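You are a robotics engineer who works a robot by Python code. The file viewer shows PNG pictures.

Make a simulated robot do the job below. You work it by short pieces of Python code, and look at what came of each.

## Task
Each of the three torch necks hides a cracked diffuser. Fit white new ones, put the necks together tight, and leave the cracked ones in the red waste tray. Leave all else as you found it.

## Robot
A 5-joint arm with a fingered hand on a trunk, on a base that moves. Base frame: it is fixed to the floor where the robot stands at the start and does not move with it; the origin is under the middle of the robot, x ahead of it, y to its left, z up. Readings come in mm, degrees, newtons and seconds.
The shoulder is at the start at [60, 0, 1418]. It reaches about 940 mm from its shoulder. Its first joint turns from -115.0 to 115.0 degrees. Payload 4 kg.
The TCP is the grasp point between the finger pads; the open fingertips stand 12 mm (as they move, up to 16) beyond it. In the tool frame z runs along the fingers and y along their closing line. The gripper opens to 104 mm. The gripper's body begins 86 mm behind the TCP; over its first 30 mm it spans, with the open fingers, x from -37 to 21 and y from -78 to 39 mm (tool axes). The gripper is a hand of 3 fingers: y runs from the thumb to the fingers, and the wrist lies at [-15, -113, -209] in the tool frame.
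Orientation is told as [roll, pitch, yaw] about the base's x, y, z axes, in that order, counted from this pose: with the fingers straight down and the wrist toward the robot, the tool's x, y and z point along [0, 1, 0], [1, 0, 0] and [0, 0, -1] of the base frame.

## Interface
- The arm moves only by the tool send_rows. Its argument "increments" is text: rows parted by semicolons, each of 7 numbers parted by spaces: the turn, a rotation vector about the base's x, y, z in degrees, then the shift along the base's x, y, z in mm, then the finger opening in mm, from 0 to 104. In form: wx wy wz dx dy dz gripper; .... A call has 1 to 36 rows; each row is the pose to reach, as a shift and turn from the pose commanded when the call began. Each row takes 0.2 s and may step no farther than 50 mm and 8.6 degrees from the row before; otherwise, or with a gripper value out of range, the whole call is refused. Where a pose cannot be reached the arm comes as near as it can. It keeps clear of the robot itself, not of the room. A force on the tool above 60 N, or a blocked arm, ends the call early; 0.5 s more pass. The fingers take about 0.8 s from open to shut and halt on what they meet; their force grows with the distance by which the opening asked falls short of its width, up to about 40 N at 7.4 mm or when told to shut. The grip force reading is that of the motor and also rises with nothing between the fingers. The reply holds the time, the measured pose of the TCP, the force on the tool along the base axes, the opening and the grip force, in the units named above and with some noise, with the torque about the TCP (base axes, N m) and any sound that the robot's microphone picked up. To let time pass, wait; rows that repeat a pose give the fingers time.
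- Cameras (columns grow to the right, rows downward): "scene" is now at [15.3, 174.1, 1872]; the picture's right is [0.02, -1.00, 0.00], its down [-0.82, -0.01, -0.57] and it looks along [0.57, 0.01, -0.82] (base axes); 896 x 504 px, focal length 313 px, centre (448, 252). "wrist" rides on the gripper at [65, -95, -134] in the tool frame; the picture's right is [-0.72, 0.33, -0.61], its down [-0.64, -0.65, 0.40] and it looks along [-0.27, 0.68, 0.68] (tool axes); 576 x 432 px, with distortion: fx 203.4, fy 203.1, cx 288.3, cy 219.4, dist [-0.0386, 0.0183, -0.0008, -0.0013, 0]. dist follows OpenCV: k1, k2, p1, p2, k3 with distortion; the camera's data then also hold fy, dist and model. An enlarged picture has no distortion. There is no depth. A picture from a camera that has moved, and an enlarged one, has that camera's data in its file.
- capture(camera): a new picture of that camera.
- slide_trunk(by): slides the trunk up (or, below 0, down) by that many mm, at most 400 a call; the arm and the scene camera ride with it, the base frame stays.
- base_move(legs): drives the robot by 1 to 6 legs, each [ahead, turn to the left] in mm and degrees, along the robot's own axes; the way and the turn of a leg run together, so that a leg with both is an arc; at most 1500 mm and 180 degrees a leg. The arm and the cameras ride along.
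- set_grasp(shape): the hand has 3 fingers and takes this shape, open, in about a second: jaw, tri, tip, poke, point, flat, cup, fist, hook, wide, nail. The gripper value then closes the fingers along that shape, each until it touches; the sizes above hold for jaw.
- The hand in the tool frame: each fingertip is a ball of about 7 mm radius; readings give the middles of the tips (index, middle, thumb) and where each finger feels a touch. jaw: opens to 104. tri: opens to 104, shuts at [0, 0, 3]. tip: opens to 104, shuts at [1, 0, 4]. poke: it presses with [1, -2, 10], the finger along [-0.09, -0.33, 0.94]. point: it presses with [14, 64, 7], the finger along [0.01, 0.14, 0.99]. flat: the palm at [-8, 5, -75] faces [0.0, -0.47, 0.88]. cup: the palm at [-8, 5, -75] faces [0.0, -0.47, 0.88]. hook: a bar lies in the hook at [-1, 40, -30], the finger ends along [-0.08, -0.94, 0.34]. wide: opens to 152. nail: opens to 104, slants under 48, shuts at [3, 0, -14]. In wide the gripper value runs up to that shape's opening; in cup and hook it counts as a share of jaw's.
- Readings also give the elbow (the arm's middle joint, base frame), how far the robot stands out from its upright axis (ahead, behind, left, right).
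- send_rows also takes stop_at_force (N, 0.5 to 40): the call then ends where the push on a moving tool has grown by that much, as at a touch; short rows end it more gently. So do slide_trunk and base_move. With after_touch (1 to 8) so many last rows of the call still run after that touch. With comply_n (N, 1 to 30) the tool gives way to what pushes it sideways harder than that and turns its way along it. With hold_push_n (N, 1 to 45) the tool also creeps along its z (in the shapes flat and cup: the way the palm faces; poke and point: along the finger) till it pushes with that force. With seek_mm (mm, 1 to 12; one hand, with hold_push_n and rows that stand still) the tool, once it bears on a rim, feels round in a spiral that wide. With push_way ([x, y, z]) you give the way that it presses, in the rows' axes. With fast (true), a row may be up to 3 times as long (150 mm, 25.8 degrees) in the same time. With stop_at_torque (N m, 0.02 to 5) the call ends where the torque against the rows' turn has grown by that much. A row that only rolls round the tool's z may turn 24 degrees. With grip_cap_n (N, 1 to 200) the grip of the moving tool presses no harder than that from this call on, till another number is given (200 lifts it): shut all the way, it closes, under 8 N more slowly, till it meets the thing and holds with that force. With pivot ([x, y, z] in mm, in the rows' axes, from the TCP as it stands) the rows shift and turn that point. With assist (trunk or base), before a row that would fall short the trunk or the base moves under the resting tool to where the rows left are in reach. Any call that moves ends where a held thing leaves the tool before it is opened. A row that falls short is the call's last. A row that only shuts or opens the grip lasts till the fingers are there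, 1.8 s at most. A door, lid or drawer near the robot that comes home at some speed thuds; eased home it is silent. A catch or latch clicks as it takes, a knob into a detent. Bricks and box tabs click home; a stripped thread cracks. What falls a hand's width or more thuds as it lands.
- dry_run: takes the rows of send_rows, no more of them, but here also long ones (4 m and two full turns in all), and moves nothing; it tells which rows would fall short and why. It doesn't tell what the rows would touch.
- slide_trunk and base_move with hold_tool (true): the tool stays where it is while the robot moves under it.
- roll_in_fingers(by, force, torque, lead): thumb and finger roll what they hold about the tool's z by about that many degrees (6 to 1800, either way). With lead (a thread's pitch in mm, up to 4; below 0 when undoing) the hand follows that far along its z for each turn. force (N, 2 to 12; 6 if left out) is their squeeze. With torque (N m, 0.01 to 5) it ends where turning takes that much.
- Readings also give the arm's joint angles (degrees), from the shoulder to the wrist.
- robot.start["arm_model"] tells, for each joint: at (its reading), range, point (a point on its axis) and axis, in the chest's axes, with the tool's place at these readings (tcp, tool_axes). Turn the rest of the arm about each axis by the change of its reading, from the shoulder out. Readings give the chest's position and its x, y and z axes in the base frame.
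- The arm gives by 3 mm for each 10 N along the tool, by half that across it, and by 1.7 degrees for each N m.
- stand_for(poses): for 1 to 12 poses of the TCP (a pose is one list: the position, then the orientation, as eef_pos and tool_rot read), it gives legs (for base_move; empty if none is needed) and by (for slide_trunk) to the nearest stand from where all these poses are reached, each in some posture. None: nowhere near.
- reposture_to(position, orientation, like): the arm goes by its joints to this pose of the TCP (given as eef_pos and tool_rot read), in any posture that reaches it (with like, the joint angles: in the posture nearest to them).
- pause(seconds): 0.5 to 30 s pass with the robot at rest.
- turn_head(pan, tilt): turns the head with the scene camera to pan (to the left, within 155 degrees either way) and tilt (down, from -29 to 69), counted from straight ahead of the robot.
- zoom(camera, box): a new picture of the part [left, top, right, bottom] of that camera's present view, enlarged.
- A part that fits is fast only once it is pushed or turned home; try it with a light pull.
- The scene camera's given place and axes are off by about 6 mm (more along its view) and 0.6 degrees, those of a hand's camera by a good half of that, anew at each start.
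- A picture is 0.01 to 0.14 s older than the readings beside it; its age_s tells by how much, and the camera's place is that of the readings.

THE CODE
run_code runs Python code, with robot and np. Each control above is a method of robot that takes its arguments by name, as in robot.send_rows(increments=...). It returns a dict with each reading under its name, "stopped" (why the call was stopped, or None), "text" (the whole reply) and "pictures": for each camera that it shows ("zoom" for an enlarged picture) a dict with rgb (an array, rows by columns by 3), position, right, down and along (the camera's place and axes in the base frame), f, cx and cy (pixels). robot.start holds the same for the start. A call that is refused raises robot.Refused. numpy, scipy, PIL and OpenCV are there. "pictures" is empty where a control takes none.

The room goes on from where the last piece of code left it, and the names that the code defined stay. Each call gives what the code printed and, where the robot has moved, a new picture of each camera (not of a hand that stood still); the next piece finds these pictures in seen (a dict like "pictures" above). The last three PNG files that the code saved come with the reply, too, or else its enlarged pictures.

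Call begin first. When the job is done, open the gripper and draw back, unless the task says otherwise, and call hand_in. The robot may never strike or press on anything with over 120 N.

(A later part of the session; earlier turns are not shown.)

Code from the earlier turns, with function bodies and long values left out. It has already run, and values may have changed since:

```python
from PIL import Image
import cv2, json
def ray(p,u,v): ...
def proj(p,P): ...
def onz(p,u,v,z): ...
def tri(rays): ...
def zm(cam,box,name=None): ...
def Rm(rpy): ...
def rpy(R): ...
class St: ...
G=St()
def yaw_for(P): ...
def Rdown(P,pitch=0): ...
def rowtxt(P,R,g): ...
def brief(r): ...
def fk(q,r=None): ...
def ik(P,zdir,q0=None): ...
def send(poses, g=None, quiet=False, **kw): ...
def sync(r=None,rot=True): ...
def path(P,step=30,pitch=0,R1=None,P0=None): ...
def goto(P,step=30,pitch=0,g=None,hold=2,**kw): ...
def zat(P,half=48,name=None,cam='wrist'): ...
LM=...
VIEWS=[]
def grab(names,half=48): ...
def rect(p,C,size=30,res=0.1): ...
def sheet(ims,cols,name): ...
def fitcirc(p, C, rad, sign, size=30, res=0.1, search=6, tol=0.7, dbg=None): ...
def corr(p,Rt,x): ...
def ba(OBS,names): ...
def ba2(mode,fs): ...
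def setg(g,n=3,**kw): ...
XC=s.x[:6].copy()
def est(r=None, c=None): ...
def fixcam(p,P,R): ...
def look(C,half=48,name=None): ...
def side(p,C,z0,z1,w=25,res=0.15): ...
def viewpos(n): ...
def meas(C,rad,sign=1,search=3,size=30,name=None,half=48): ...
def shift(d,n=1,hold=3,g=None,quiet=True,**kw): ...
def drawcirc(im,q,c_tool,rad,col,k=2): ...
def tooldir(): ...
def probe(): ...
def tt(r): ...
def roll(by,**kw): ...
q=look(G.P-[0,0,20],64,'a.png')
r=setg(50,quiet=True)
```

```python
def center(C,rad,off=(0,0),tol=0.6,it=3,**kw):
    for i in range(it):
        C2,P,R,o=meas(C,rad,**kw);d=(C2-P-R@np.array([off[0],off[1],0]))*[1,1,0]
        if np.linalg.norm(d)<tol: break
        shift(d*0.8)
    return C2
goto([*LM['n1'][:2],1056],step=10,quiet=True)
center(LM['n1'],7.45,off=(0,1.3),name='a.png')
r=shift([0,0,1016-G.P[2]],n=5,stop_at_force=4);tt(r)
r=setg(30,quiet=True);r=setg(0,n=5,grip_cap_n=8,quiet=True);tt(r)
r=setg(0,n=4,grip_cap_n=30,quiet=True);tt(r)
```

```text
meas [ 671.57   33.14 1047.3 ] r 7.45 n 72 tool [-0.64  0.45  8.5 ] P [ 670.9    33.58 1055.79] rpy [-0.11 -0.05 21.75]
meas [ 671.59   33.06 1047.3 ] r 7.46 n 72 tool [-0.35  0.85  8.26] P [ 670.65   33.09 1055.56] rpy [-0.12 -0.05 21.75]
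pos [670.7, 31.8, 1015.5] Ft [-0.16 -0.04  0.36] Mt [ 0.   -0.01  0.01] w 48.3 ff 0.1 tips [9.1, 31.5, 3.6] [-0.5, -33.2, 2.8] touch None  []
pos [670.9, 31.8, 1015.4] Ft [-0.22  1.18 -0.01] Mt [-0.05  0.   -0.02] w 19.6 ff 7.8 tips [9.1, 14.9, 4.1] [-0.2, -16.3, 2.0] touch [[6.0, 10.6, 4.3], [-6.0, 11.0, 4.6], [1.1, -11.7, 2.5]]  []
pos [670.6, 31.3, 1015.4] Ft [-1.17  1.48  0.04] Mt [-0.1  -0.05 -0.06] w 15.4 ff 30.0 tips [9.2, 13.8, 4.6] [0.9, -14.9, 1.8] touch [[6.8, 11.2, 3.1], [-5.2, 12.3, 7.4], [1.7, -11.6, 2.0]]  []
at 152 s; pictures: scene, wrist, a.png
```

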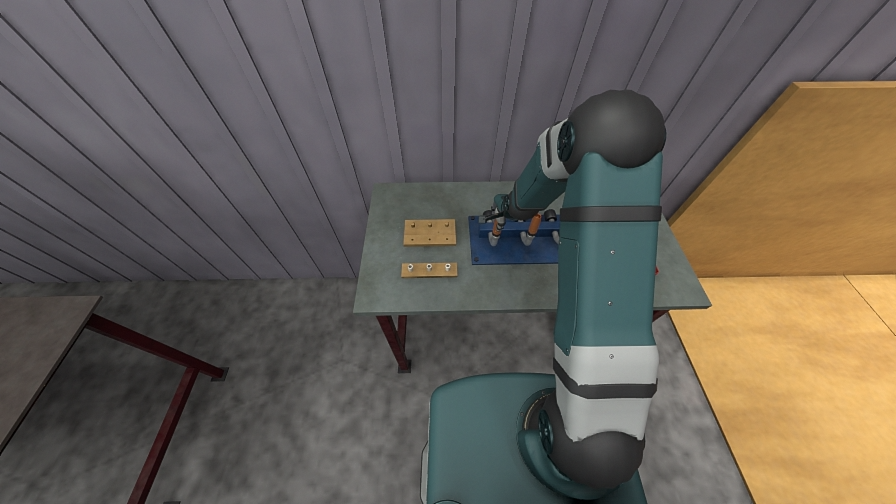

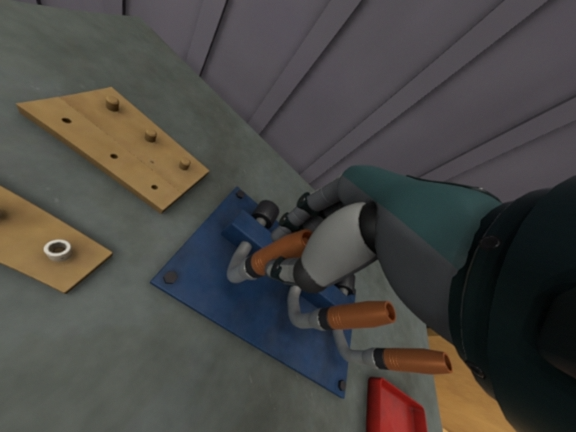

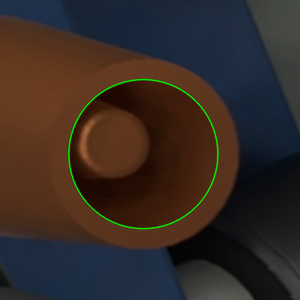

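```python
for i in range(9):
    r=shift([0,0,1.5]);tt(r)
    if r['mean force'][2]<-24: break
q=look(G.P-[0,0,20],64,'a.png');Image.fromarray(side(q,LM['n1'],940,1065)).save('b.png')
```

```text
pos [670.7, 31.5, 1015.6] Ft [-0.66 -0.01  3.42] Mt [-0.05 -0.02 -0.05] w 14.9 ff 29.9 tips [9.2, 13.8, 4.6] [-0.2, -16.0, 2.4] touch [[6.5, 11.4, 3.3], [-6.0, 11.7, 6.0], [0.7, -10.9, 2.8]]  []
pos [670.9, 31.5, 1015.9] Ft [-1.13 -0.09  6.46] Mt [-0.05 -0.02 -0.06] w 14.6 ff 30.0 tips [9.2, 13.8, 4.6] [-0.3, -14.9, 2.5] touch [[6.5, 13.1, 4.1], [-6.2, 12.2, 5.5], [0.8, -11.0, 2.4]]  []
pos [671.0, 33.6, 1016.2] Ft [-1.12 -1.05  9.52] Mt [-0.03 -0.03 -0.06] w 14.4 ff 30.1 tips [9.2, 13.8, 4.6] [-0.3, -14.9, 2.5] touch [[5.9, 11.3, 3.7], [-5.6, 12.2, 6.1], [0.6, -10.9, 2.6]]  []
pos [672.0, 30.8, 1018.0] Ft [-1.54 -1.04  8.46] Mt [-0.06 -0.13  0.03] w 13.0 ff 30.0 tips [10.1, 14.0, 4.4] [5.5, -15.1, 1.9] touch [[7.6, 10.4, 4.8], [-7.2, 10.3, 7.4], [5.3, -9.2, 1.4]]  []
pos [671.8, 30.8, 1018.4] Ft [-0.09 -0.67 10.84] Mt [-0.08 -0.09  0.11] w 12.9 ff 29.9 tips [10.1, 14.0, 4.4] [3.7, -14.0, 1.8] touch [[7.3, 11.0, 4.0], [-6.9, 10.0, 8.2], [4.1, -10.3, 0.5]]  []
pos [670.1, 32.9, 1020.1] Ft [ 2.9  -1.55 12.12] Mt [0.   0.02 0.07] w 12.3 ff 29.7 tips [10.9, 13.0, 4.1] [-0.9, -15.0, 2.3] touch [[7.1, 11.2, 3.9], [-7.8, 10.5, 4.9], [-0.4, -10.4, 1.3]]  []
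pos [670.1, 32.8, 1020.5] Ft [ 2.79 -0.38 13.15] Mt [-0.07 -0.03  0.01] w 12.3 ff 29.7 tips [10.9, 13.0, 4.1] [-0.9, -15.0, 2.3] touch [[6.6, 10.6, 4.2], [-8.1, 11.2, 5.8], [-0.6, -9.8, 1.6]]  []
pos [671.4, 33.3, 1024.9] Ft [ 2.53 -2.02  7.45] Mt [-0.01 -0.    0.03] w 12.2 ff 30.1 tips [9.4, 12.4, 4.2] [-3.7, -15.5, 2.0] touch [[5.8, 10.0, 3.4], [-7.7, 10.6, 5.2], [-1.6, -9.9, 1.4]]  []
pos [671.9, 31.6, 1029.0] Ft [ 1.92 -0.92  1.83] Mt [-0.07 -0.02  0.04] w 12.6 ff 21.1 tips [11.1, 12.7, 3.2] [-3.7, -15.5, 2.0] touch [[7.8, 10.1, 2.9], [-5.1, 11.4, 6.0], [-0.9, -10.9, 2.1]]  [('heard', 'pop')]
at 161 s; pictures: scene, wrist, a.png, b.png
```

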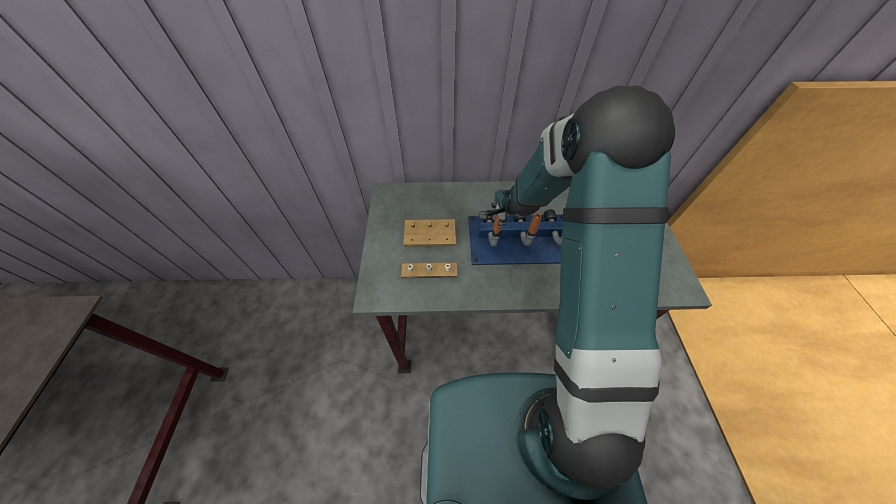

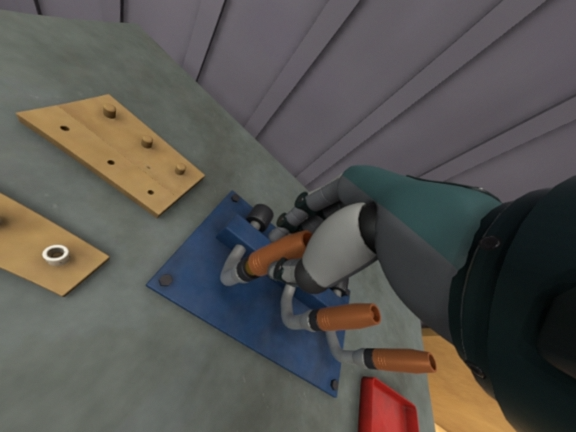

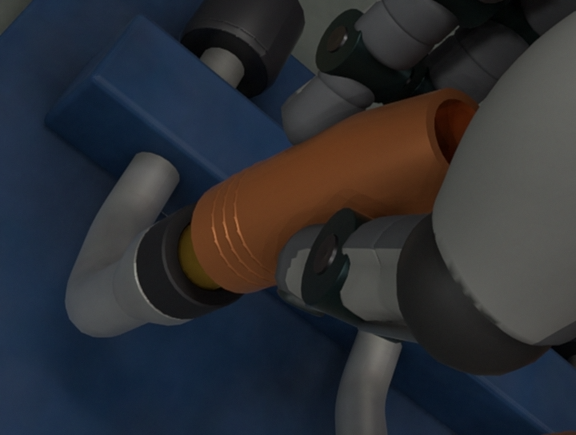

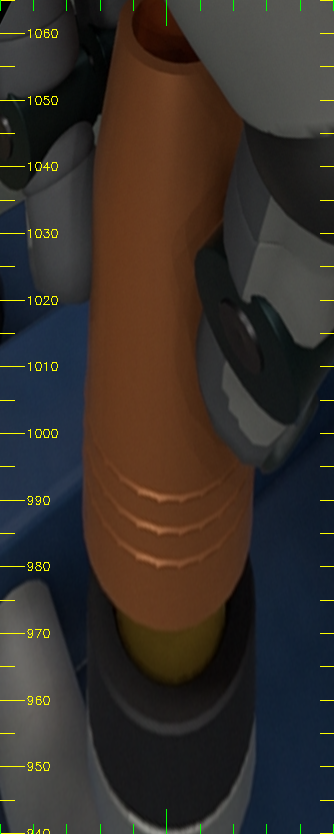

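```python
r=setg(0,n=3,grip_cap_n=10,quiet=True);tt(r)
for i in range(8):
    r=shift([0,0,-1.5]);tt(r)
    if r['mean force'][2]>2: break
q=look(G.P-[0,0,20],64,'a.png');Image.fromarray(side(q,LM['n1'],940,1065)).save('b.png')
```

```text
pos [672.1, 32.0, 1027.4] Ft [0.24 0.96 0.2 ] Mt [-0.03 -0.03  0.02] w 16.3 ff 7.2 tips [9.5, 13.6, 3.3] [0.2, -16.6, 2.9] touch [[6.2, 11.5, 3.8], [-5.8, 11.1, 6.4], [1.2, -10.8, 2.7]]  []
pos [670.4, 33.4, 1028.3] Ft [ 0.18  0.75 -0.9 ] Mt [-0.04  0.04  0.  ] w 17.2 ff 6.8 tips [9.5, 13.6, 3.3] [0.2, -16.6, 2.9] touch [[5.7, 10.7, 4.4], [-5.8, 10.4, 4.2], [0.8, -11.2, 3.3]]  []
pos [672.5, 32.2, 1026.4] Ft [-0.02  0.42 -3.05] Mt [-0.04 -0.01 -0.01] w 16.4 ff 9.4 tips [9.5, 13.6, 3.3] [0.2, -16.6, 2.9] touch [[5.4, 10.8, 4.7], [-6.3, 10.8, 5.4], [0.8, -11.1, 2.4]]  []
at 164 s; pictures: scene, wrist, a.png, b.png
```

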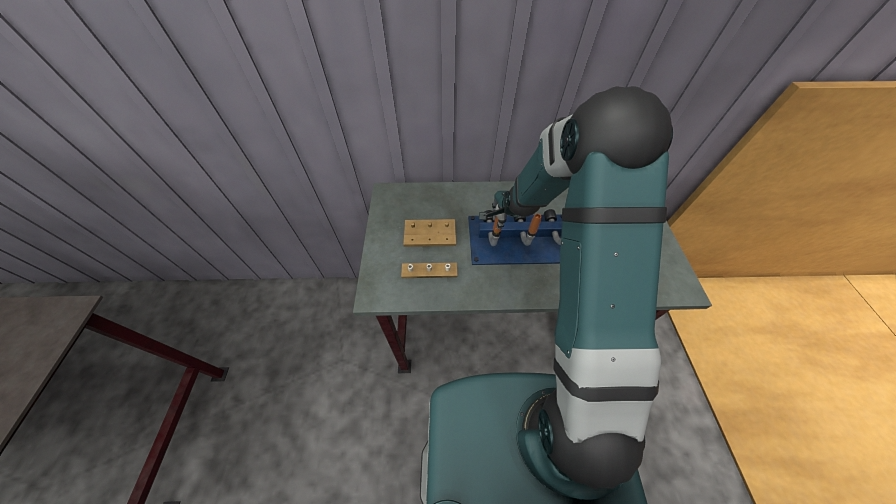

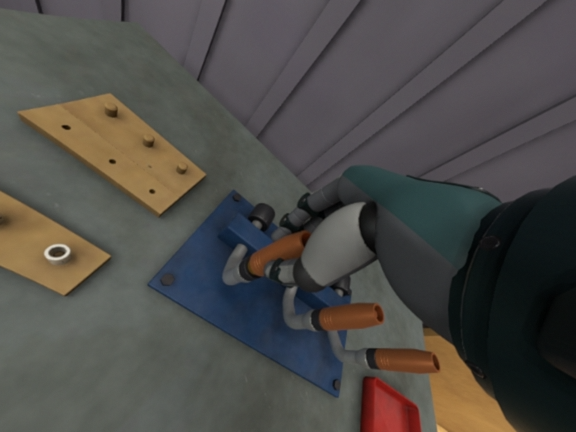

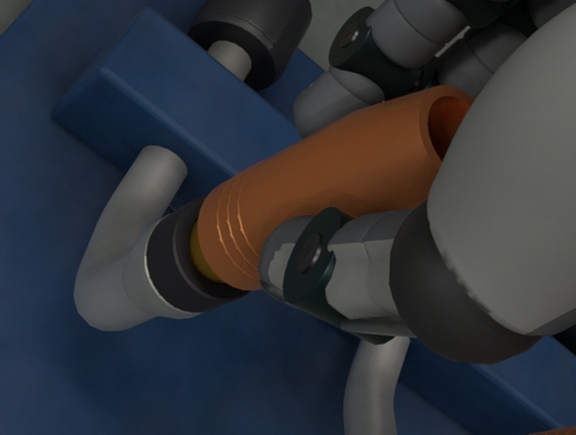

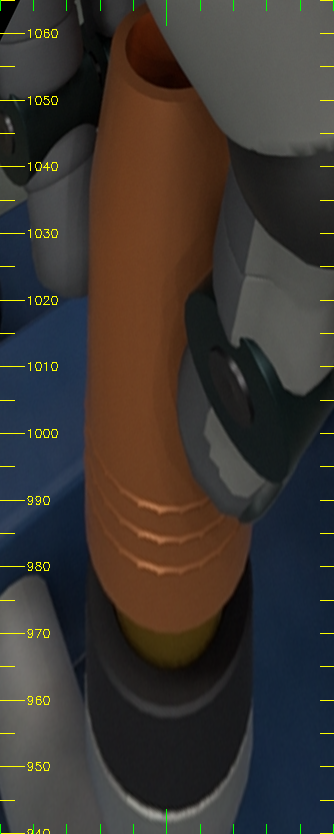

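```python
r=shift([0,0,4],n=2);tt(r)
r=shift([0,0,1115-G.P[2]],n=12,stop_at_force=5);tt(r)
q=look(G.P-[0,0,25],72,'a.png')
q=look(LM['n1']-[0,0,35],48,'b.png');Image.fromarray(side(q,LM['n1'],950,1065)).save('c.png')
```

```text
pos [671.5, 33.7, 1028.8] Ft [-0.29  0.11  1.2 ] Mt [-0.01  0.02  0.  ] w 16.8 ff 7.5 tips [9.5, 13.6, 3.3] [0.2, -16.6, 2.9] touch [[5.7, 10.9, 3.7], [-5.4, 10.7, 3.8], [1.3, -11.7, 3.4]]  []
pos [670.2, 32.8, 1114.9] Ft [ 0.06 -0.24  1.15] Mt [ 0.03 -0.01  0.03] w 15.9 ff 10.4 tips [9.5, 13.6, 3.3] [0.2, -16.3, 2.3] touch [[5.1, 10.8, 4.1], [-6.2, 11.9, 4.0], [0.4, -11.0, 2.9]]  []
at 169 s; pictures: scene, wrist, a.png, b.png, c.png
```

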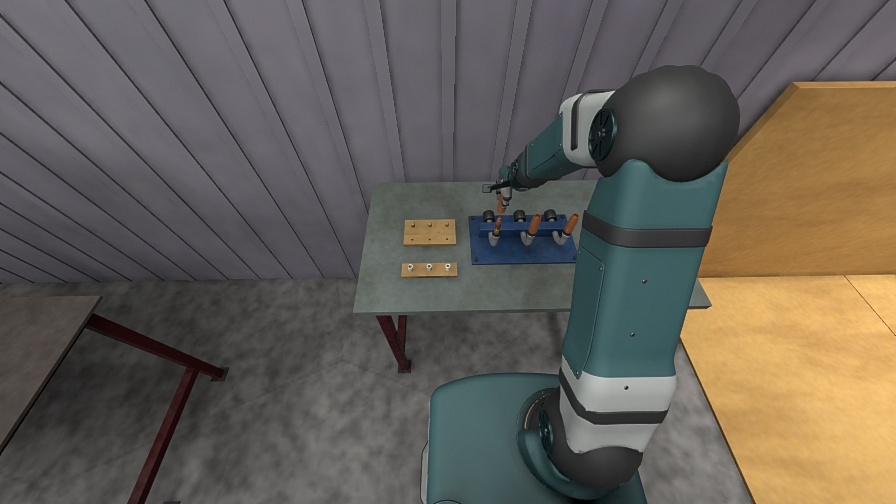

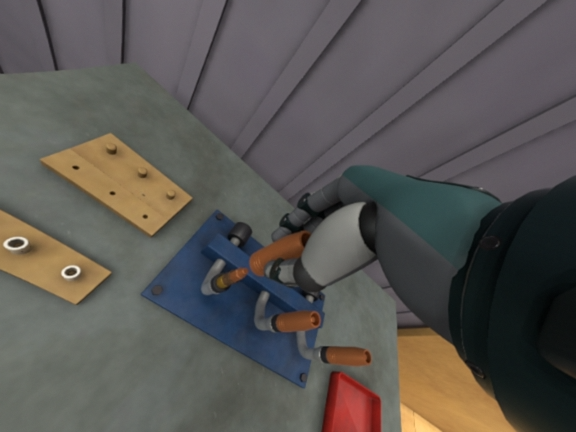

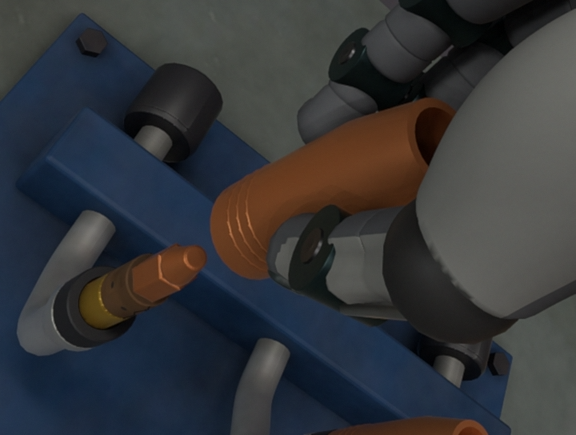

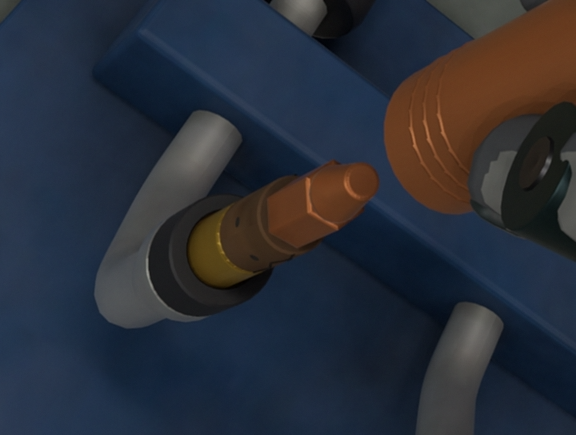

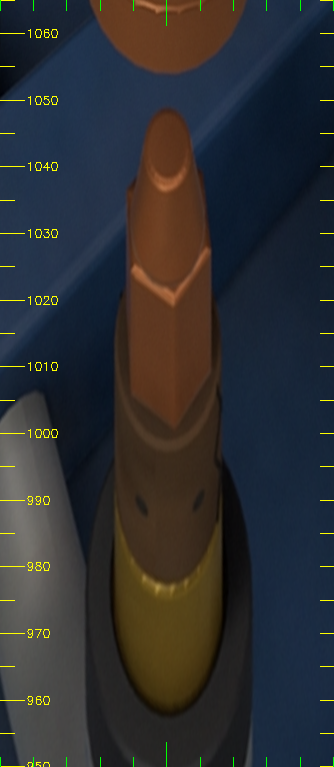

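```python
print(LM)
r=goto([640,200,1115],step=25,quiet=True);r=goto([678,326,975],step=20);tt(r)
ims=[]
for i in [0,1,6,7]:
    v=VIEWS[i];qq=corr(v['z']['p1'],v['R'],XC);ims.append(rect(qq,[678,328,880],30,0.1))
q=look([678,328,880],48,'b.png');ims.append(rect(q,[678,328,880],30,0.1))
sheet(ims,5,'a.png')
```

```text
{'h1': array([625.89, 305.84, 864.44]), 'h2': array([648.23, 250.11, 864.63]), 'h3': array([670.56, 194.41, 864.58]), 'd1': array([514.69, 261.37, 881.99]), 'd2': array([537.06, 205.67, 882.22]), 'd3': array([559.52, 150.06, 881.48]), 'p1': array([682.28, 332.43, 885.  ]), 'p2': array([705.18, 276.99, 885.  ]), 'p3': array([728.57, 221.03, 885.  ]), 'n1': array([ 672.25,   33.48, 1047.3 ]), 'n2': array([ 713.28,  -69.57, 1047.3 ]), 'n3': array([ 753.39, -171.81, 1047.3 ])}
t 174.0 pos [676.3, 327.5, 974.2] rot [0.1, 0.2, 43.4] F [0.4, 0.5, -1.7] M [0.01, 0.02, 0.0] w 16.8 ff 10.6  
   > mean force: [0.2, 0.28, -1.28]
   > touch: [[5.3, 11.6, 3.7], [-5.9, 10.8, 4.2], [-1.2, -10.5, 2.8]]
   > joints allow a turn about the tool's z of: [0.0, 0.0]
pos [676.3, 327.5, 974.2] Ft [0.06 0.34 1.28] Mt [ 0.01  0.02 -0.  ] w 16.8 ff 10.6 tips [9.5, 13.6, 3.3] [0.2, -15.9, 2.8] touch [[5.3, 11.6, 3.7], [-5.9, 10.8, 4.2], [-1.2, -10.5, 2.8]]  []
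at 174 s; pictures: scene, wrist, b.png, a.png
```

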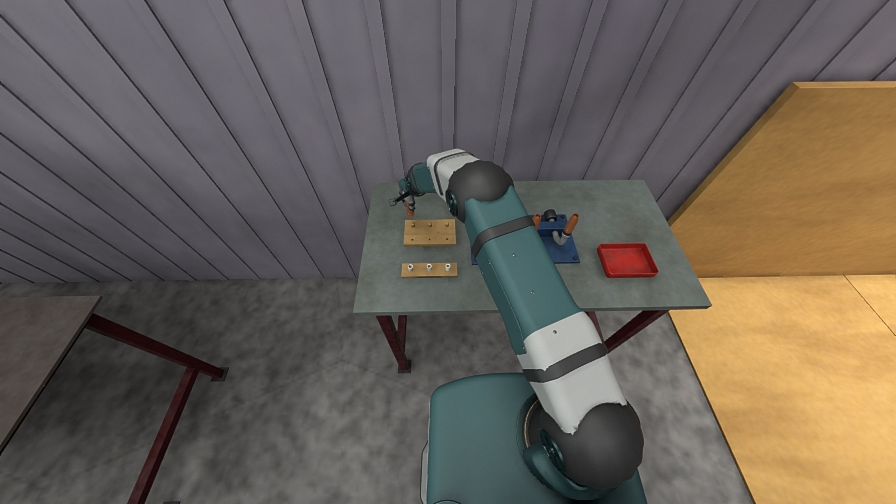

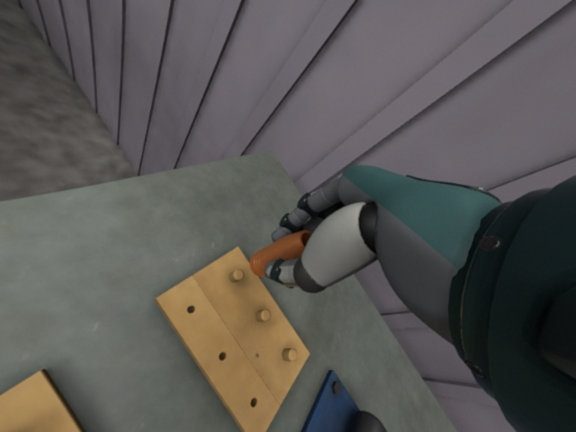

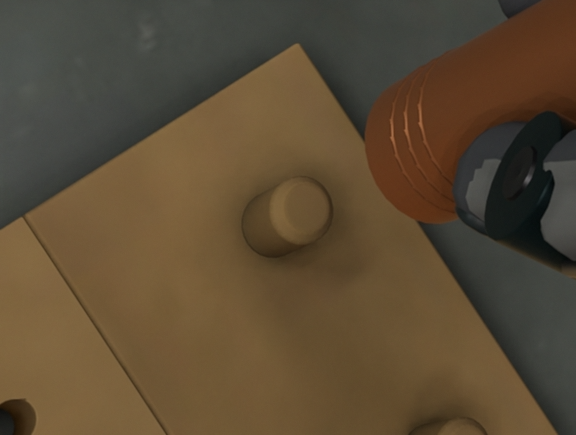

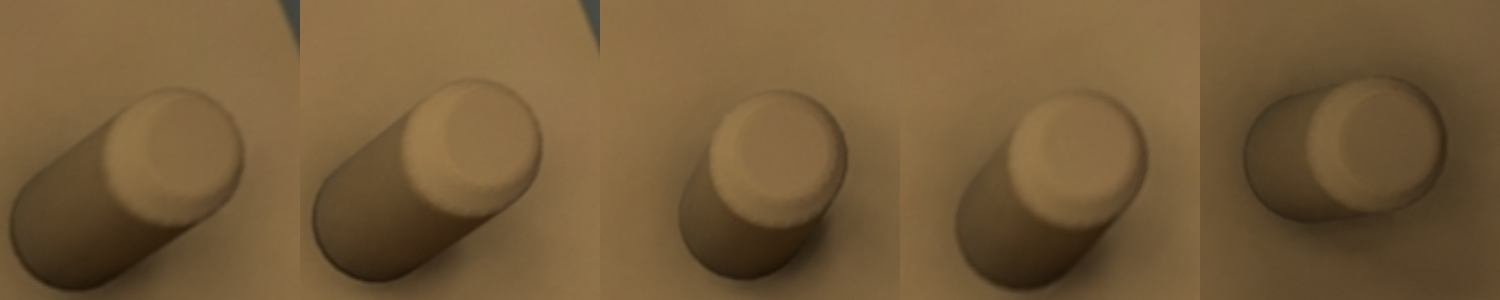

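```python
LM['p1']=np.array([680.4,327.5,880])
r=goto([*(LM['p1'][:2]-(Rdown(LM['p1'])@[0,1,0])[:2]),932],step=10,quiet=True,hold=4)
q=look(G.P-[0,0,25],56)
def big(q,k=2): return cv2.resize(q['rgb'],None,fx=k,fy=k,interpolation=cv2.INTER_CUBIC)
def drawW(im,q,C,rad,col,k=2): drawcirc(im,q,q['R'].T@(np.array(C)-q['P']),rad,col,k)
im=big(q);drawcirc(im,q,[0,1,37.5],12.5,(0,255,0));drawcirc(im,q,[0,1,-31.5],9.3,(0,255,0));drawW(im,q,LM['p1'],6.7,(255,255,0));drawW(im,q,LM['p1']-[0,0,15.5],6.7,(255,255,0))
Image.fromarray(im).save('a.png');print(q['P'],q['R'].T@(LM['p1']-q['P']))
```

```text
[678.09 326.86 931.47] [-1.1   2.16 51.47]
at 176 s; pictures: scene, wrist, a.png
```

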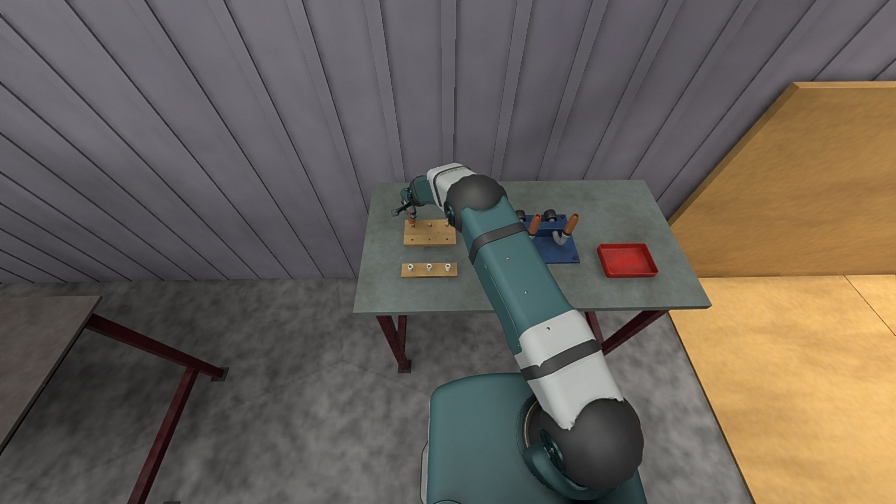

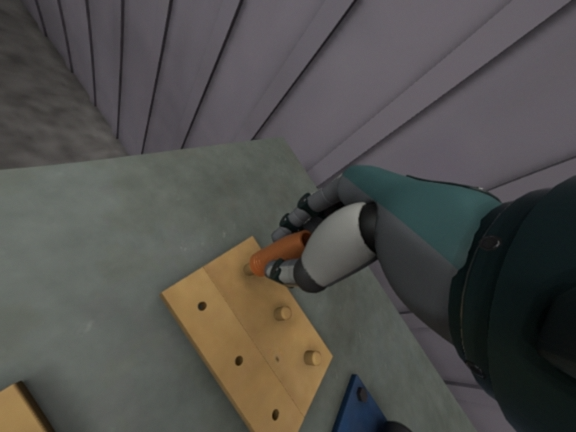

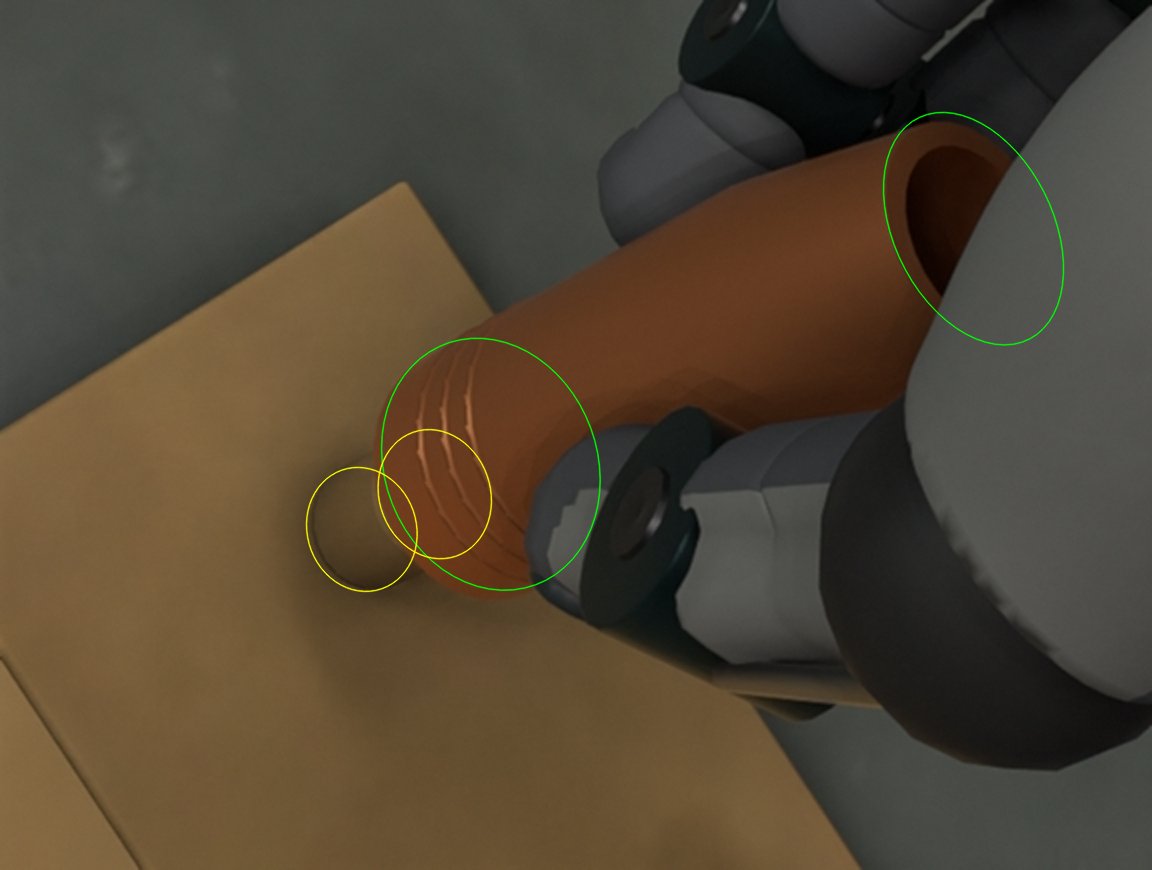

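```python
r=shift(G.R@np.array([-1.4,2.2,0]))
r=shift([0,0,906-G.P[2]],n=8,stop_at_force=3);tt(r)
def creep(zmin,F=2.0,step=0.8,F0=None):
    F0=G.r.get('mean force',G.r['force'])[2] if F0 is None else F0
    while G.P[2]>zmin:
        r=shift([0,0,-step],hold=2)
        if r['mean force'][2]-F0>F: break
    tt(r);print('cmd z',G.P[2]);return r
if not r['stopped']: r=creep(896,F0=-1.2)
q=look(G.P-[0,0,25],56,'a.png')
```

```text
pos [682.1, 328.3, 903.2] Ft [0.08 0.3  1.46] Mt [0.02 0.02 0.01] w 16.2 ff 10.2 tips [9.5, 13.6, 3.3] [-0.4, -16.7, 3.3] touch [[4.5, 11.5, 3.4], [-5.8, 10.3, 4.8], [0.8, -10.4, 3.6]]  []
pos [681.6, 328.6, 901.9] Ft [ 0.47 -0.3  -1.49] Mt [-0.02  0.04  0.03] w 15.4 ff 10.1 tips [9.5, 13.6, 3.3] [-0.4, -16.7, 3.3] touch [[4.9, 11.0, 4.4], [-5.4, 11.8, 3.8], [-0.2, -10.3, 2.6]]  []
cmd z 902.0000000000002
at 183 s; pictures: scene, wrist, a.png
```

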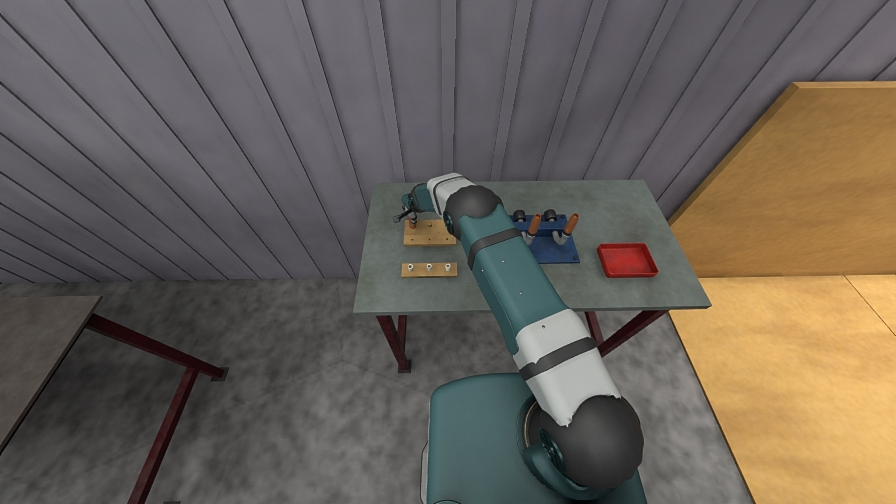

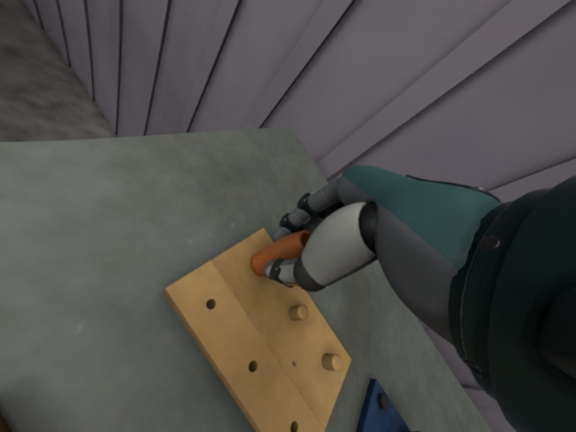

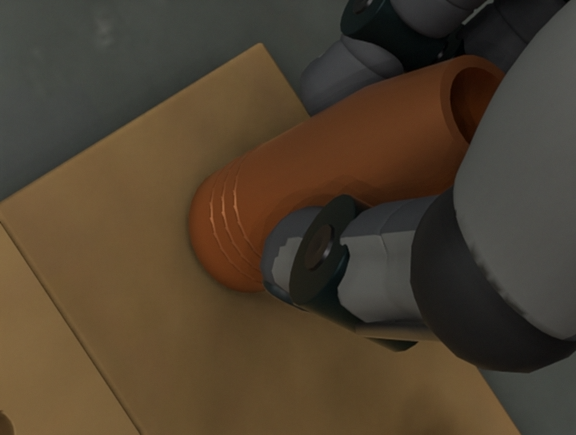

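```python
r=setg(24,quiet=True);r=setg(46,quiet=True);tt(r)
r=shift([0,0,975-G.P[2]],n=6,stop_at_force=4);tt(r)
q=look(LM['p1']+[0,0,30],56,'c.png')
r=goto([640,200,1090],quiet=True)
r=robot.set_grasp(shape='tip');G.r=r;G.g=104
vp=viewpos('n1')
goto([vp[0],vp[1],1090],quiet=True,g=30);goto(vp+[0,0,-15],pitch=-20,hold=4)
q=look(LM['n1']-[0,0,35],48,'b.png');Image.fromarray(side(q,LM['n1'],965,1055,w=20,res=0.1)).save('a.png')
```

```text
pos [681.4, 328.0, 901.7] Ft [0.01 0.18 0.1 ] Mt [ 0.01 -0.01  0.  ] w 44.2 ff 0.0 tips [9.2, 30.3, 4.2] [-0.2, -31.5, 3.2] touch None  []
pos [680.8, 326.4, 974.2] Ft [-0.26 -0.04 -0.17] Mt [-0.03 -0.03 -0.02] w 44.2 ff 0.0 tips [9.2, 30.3, 4.2] [-0.2, -31.5, 3.2] touch None  []
t 196.1 pos [599.1, -40.5, 943.1] rot [0.0, -20.3, 16.4] F [-0.8, -0.2, -0.2] M [0.02, 0.0, 0.0] w 30.5 ff 0.1  
   > mean force: [0.23, -0.08, 0.09]
   > joints allow a turn about the tool's z of: [0.0, 0.0]
at 196 s; pictures: scene, wrist, c.png, b.png, a.png
```

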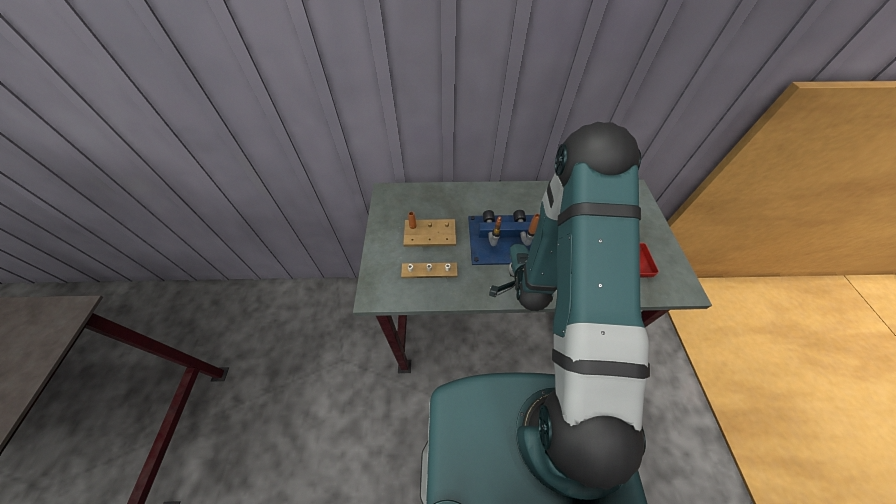

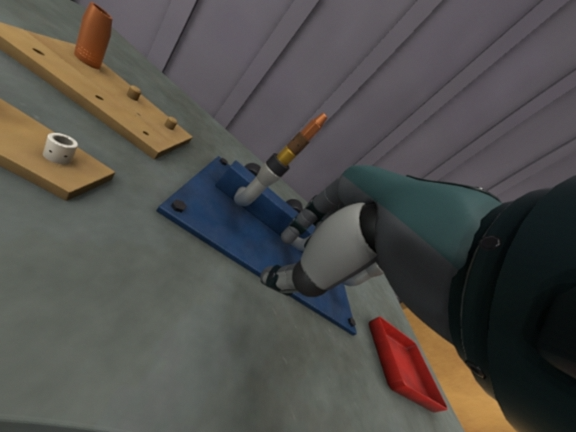

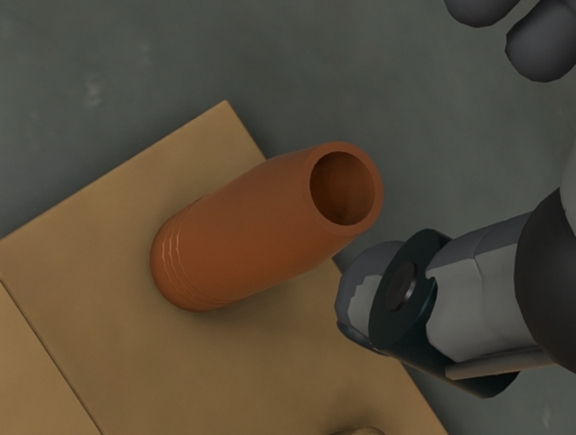

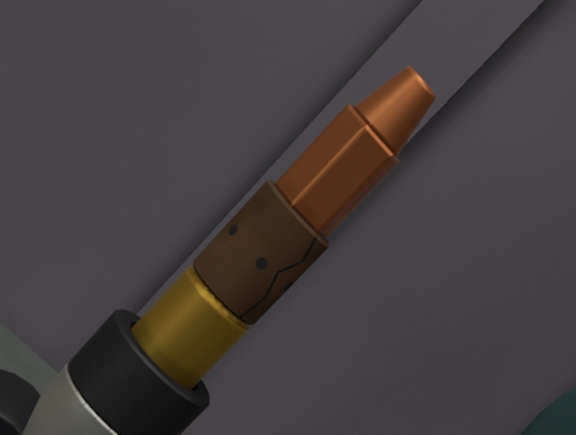

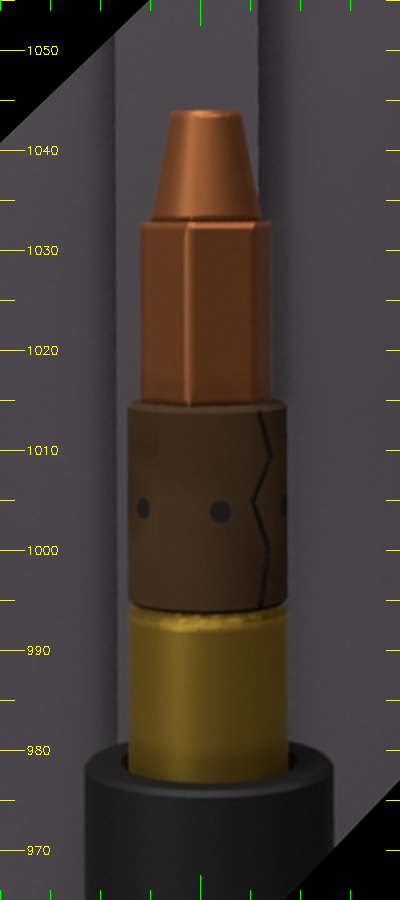

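```python
LM['n1']=np.array([671.9,33.1,1047.3])
def at(n,z): return np.array([LM[n][0],LM[n][1],z],float)
goto([vp[0],vp[1],1075],quiet=True,g=32);goto(at('n1',1075),quiet=True);goto(at('n1',1050),step=8,quiet=True,hold=4)
q=look(at('n1',1030),48)
im=big(q)
for z_,r_ in [(1044,3.4),(1015,8),(995,8),(978.5,12.5)]: drawW(im,q,at('n1',z_),r_,(0,255,0))
Image.fromarray(im).save('a.png');print(q['R'].T@(at('n1',1044)-q['P']))
Image.fromarray(rect(q,at('n1',1044),30,0.06)).save('b.png')
```

```text
[0.59 0.72 5.91]
at 201 s; pictures: scene, wrist, a.png, b.png
```

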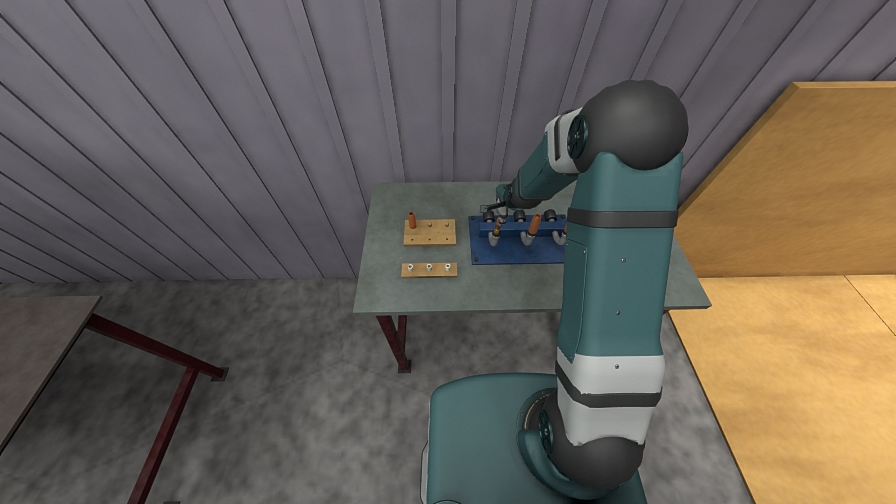

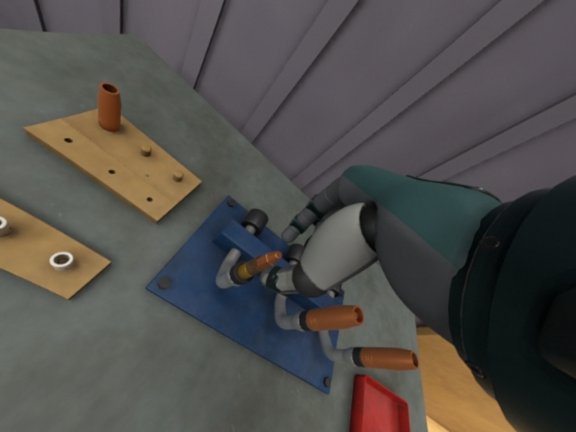

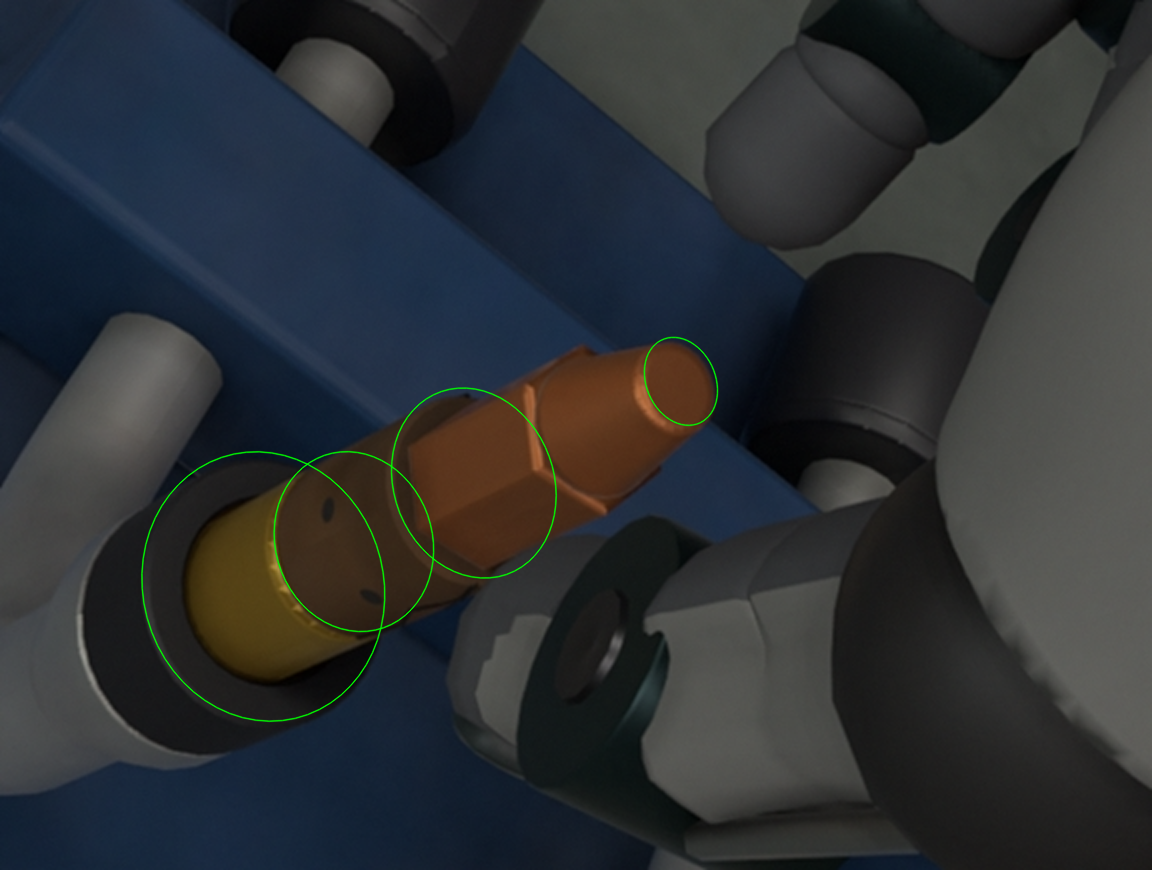

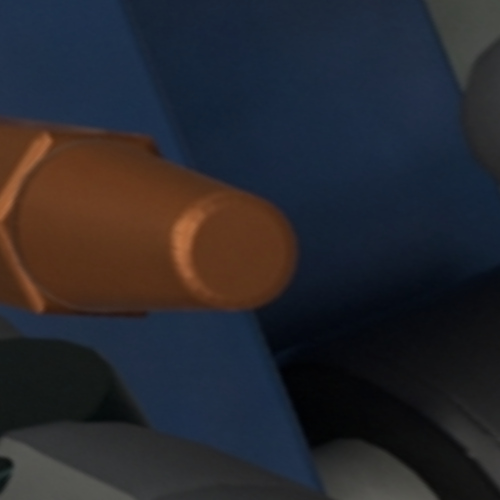

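```python
r=shift([0,0,1028-G.P[2]],n=4,stop_at_force=3);tt(r)
r=setg(18,quiet=True);r=setg(0,n=4,grip_cap_n=6,quiet=True);tt(r)
q=look(at('n1',1025),48)
def over(q,n,name,circs=[(1044,3.4),(1015,8),(995,8),(978.5,12.5)]):
    im=big(q)
    for z_,r_ in circs: drawW(im,q,at(n,z_),r_,(0,255,0))
    Image.fromarray(im).save(name);print('axis in tool',q['R'].T@(at(n,q['P'][2])-q['P']))
over(q,'n1','a.png')
r=roll(-120,force=12,lead=-1.0);print(r['text'])
q=look(at('n1',1025),48,'b.png')
```

```text
pos [670.7, 33.5, 1027.3] Ft [-0.12  0.45  0.16] Mt [0.03 0.   0.01] w 32.1 ff 0.0 tips [-0.4, 23.6, 3.4] [-0.3, -24.6, 3.0] touch None  []
pos [672.3, 33.1, 1026.1] Ft [-0.19  1.49 -0.52] Mt [-0.06 -0.    0.02] w 6.5 ff 6.1 tips [1.1, 9.7, 5.4] [0.4, -11.9, 2.7] touch [[1.1, 5.8, 5.4], None, [0.3, -6.2, 3.2]]  []
axis in tool [ 0.27 -0.01  0.  ]
t 208.7 pos [672.2, 33.2, 1027.0] rot [0.0, 0.0, 21.6] F [0.9, -0.6, 0.4] M [-0.01, -0.01, 0.04] w 4.4 ff 11.7 STOP the wrist has no room to roll
   > mean force: [0.93, -0.14, 0.27]
   > touch: [[0.2, 5.8, 4.1], -, [-0.2, -5.8, 2.6]]
   > fingers rolled: 0.0
   > strokes: 0
   > stopped: the wrist has no room to roll
t: 208.7
eef_pos: [672.2, 33.2, 1027.0]
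tool_rot: [0.0, 0.0, 21.6]
force: [0.9, -0.6, 0.4]
mean force: [0.93, -0.14, 0.27]
moment: [-0.01, -0.01, 0.04]
grip_width: 4.4
finger_force: 11.7
shape: tip
fingertips: [[1.7, 10.7, 3.8], [-8.1, -1.4, -58.0], [0.2, -10.5, 2.6]]
touch: [[0.2, 5.8, 4.1], -, [-0.2, -5.8, 2.6]]
joint angles: [-1.3, 38.6, 0.0, 112.9, 0.0, -8.6, 0.1]
elbow: [384.4, -98.1, 1527.1]
trunk travel left (down, up): [-801.0, 189.0]
robot x, y, heading: [105.8, -206.4, 20.5]
stands out: [659.0, 286.0, 326.0, 326.0]
chest position: [102.2, -206.3, 1287.3]
chest axes: [[0.9381, 0.3463, -0.0001], [-0.3463, 0.9381, 0.0], [0.0001, 0.0001, 1.0]]
head pan, tilt: [1.0, 55.2]
fingers rolled: 0.0
strokes: 0
stopped: the wrist has no room to roll
at 209 s; pictures: scene, wrist, a.png, b.png
```

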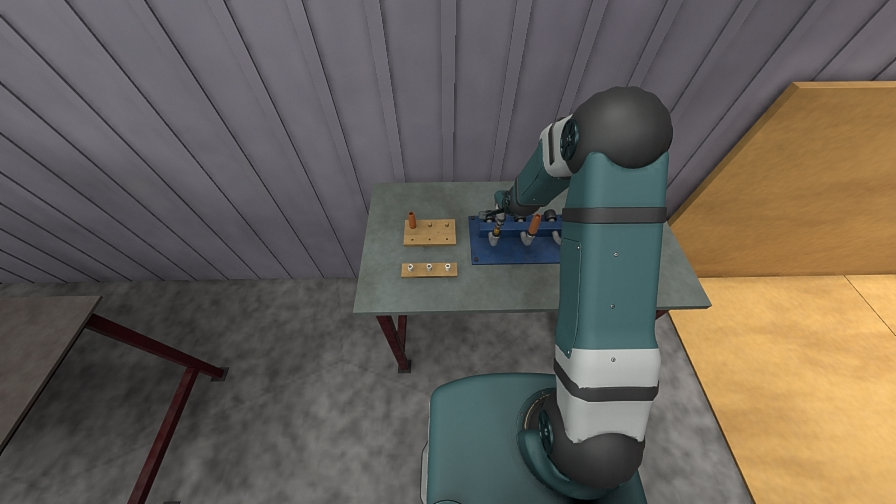

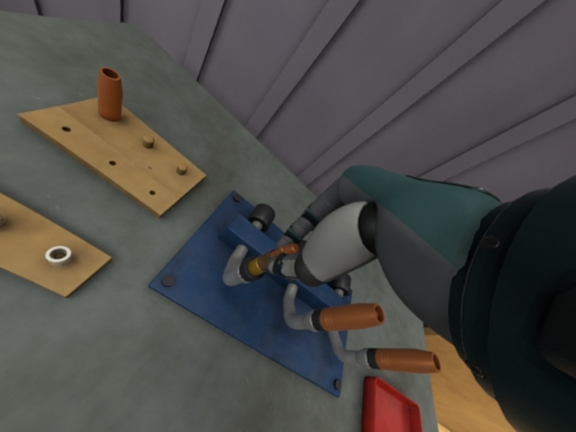

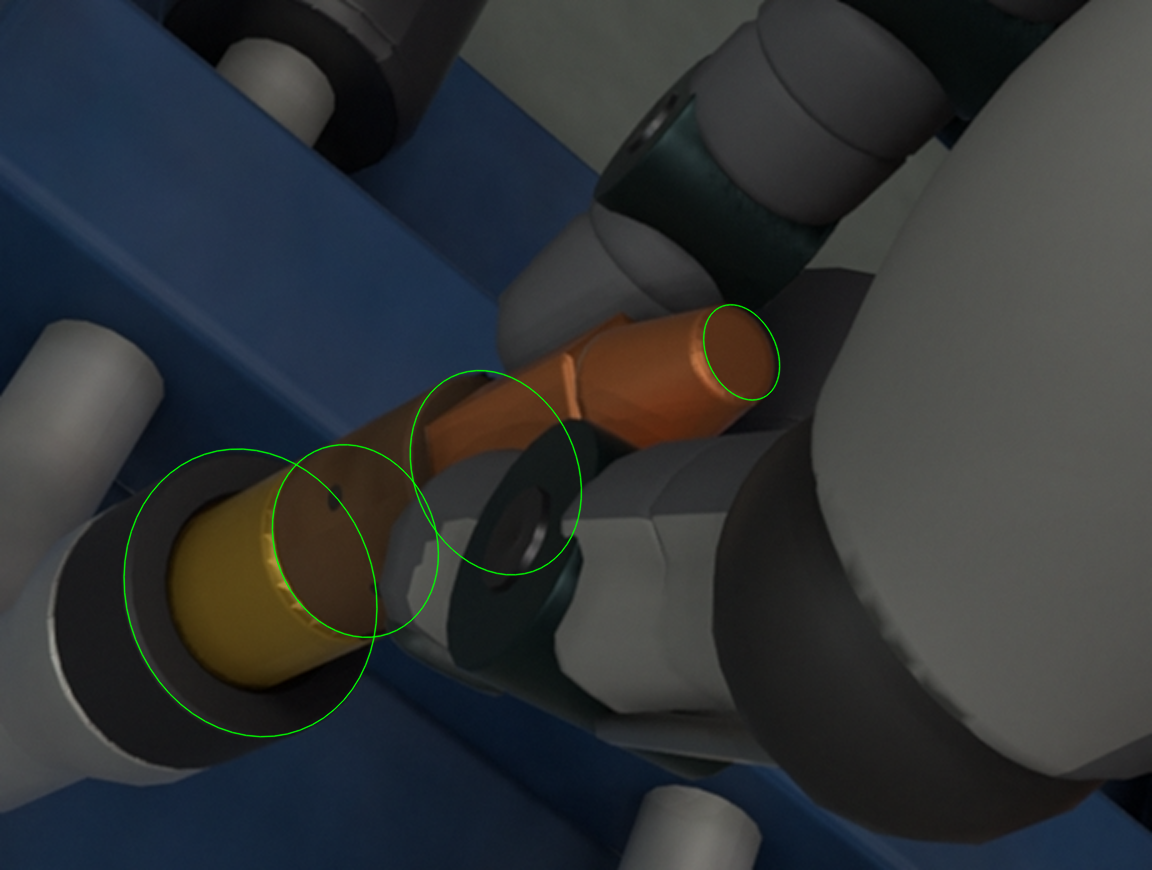

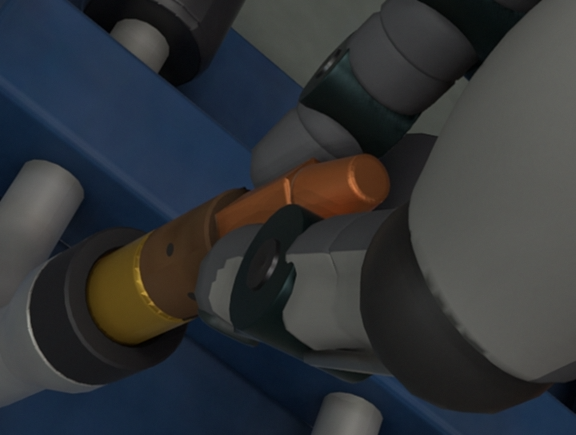

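```python
r=roll(-90,force=12);print(r['fingertips'])
q=look(at('n1',1025),48,'b.png')
```

```text
t 213.7 pos [672.2, 33.1, 1026.8] rot [0.2, -0.1, 21.4] F [0.4, -0.2, 0.0] M [-0.01, 0.02, 0.0] w 8.9 ff 0.2 STOP it turns too hard, or the strokes slip, at about 0.07 N m
   > fingers rolled: -43.0
   > strokes: 2
   > stopped: it turns too hard, or the strokes slip, at about 0.07 N m
[[5.8, 13.6, 5.7], [-7.8, -2.8, -50.4], [-6.2, -13.6, 2.5]]
at 214 s; pictures: scene, wrist, b.png
```

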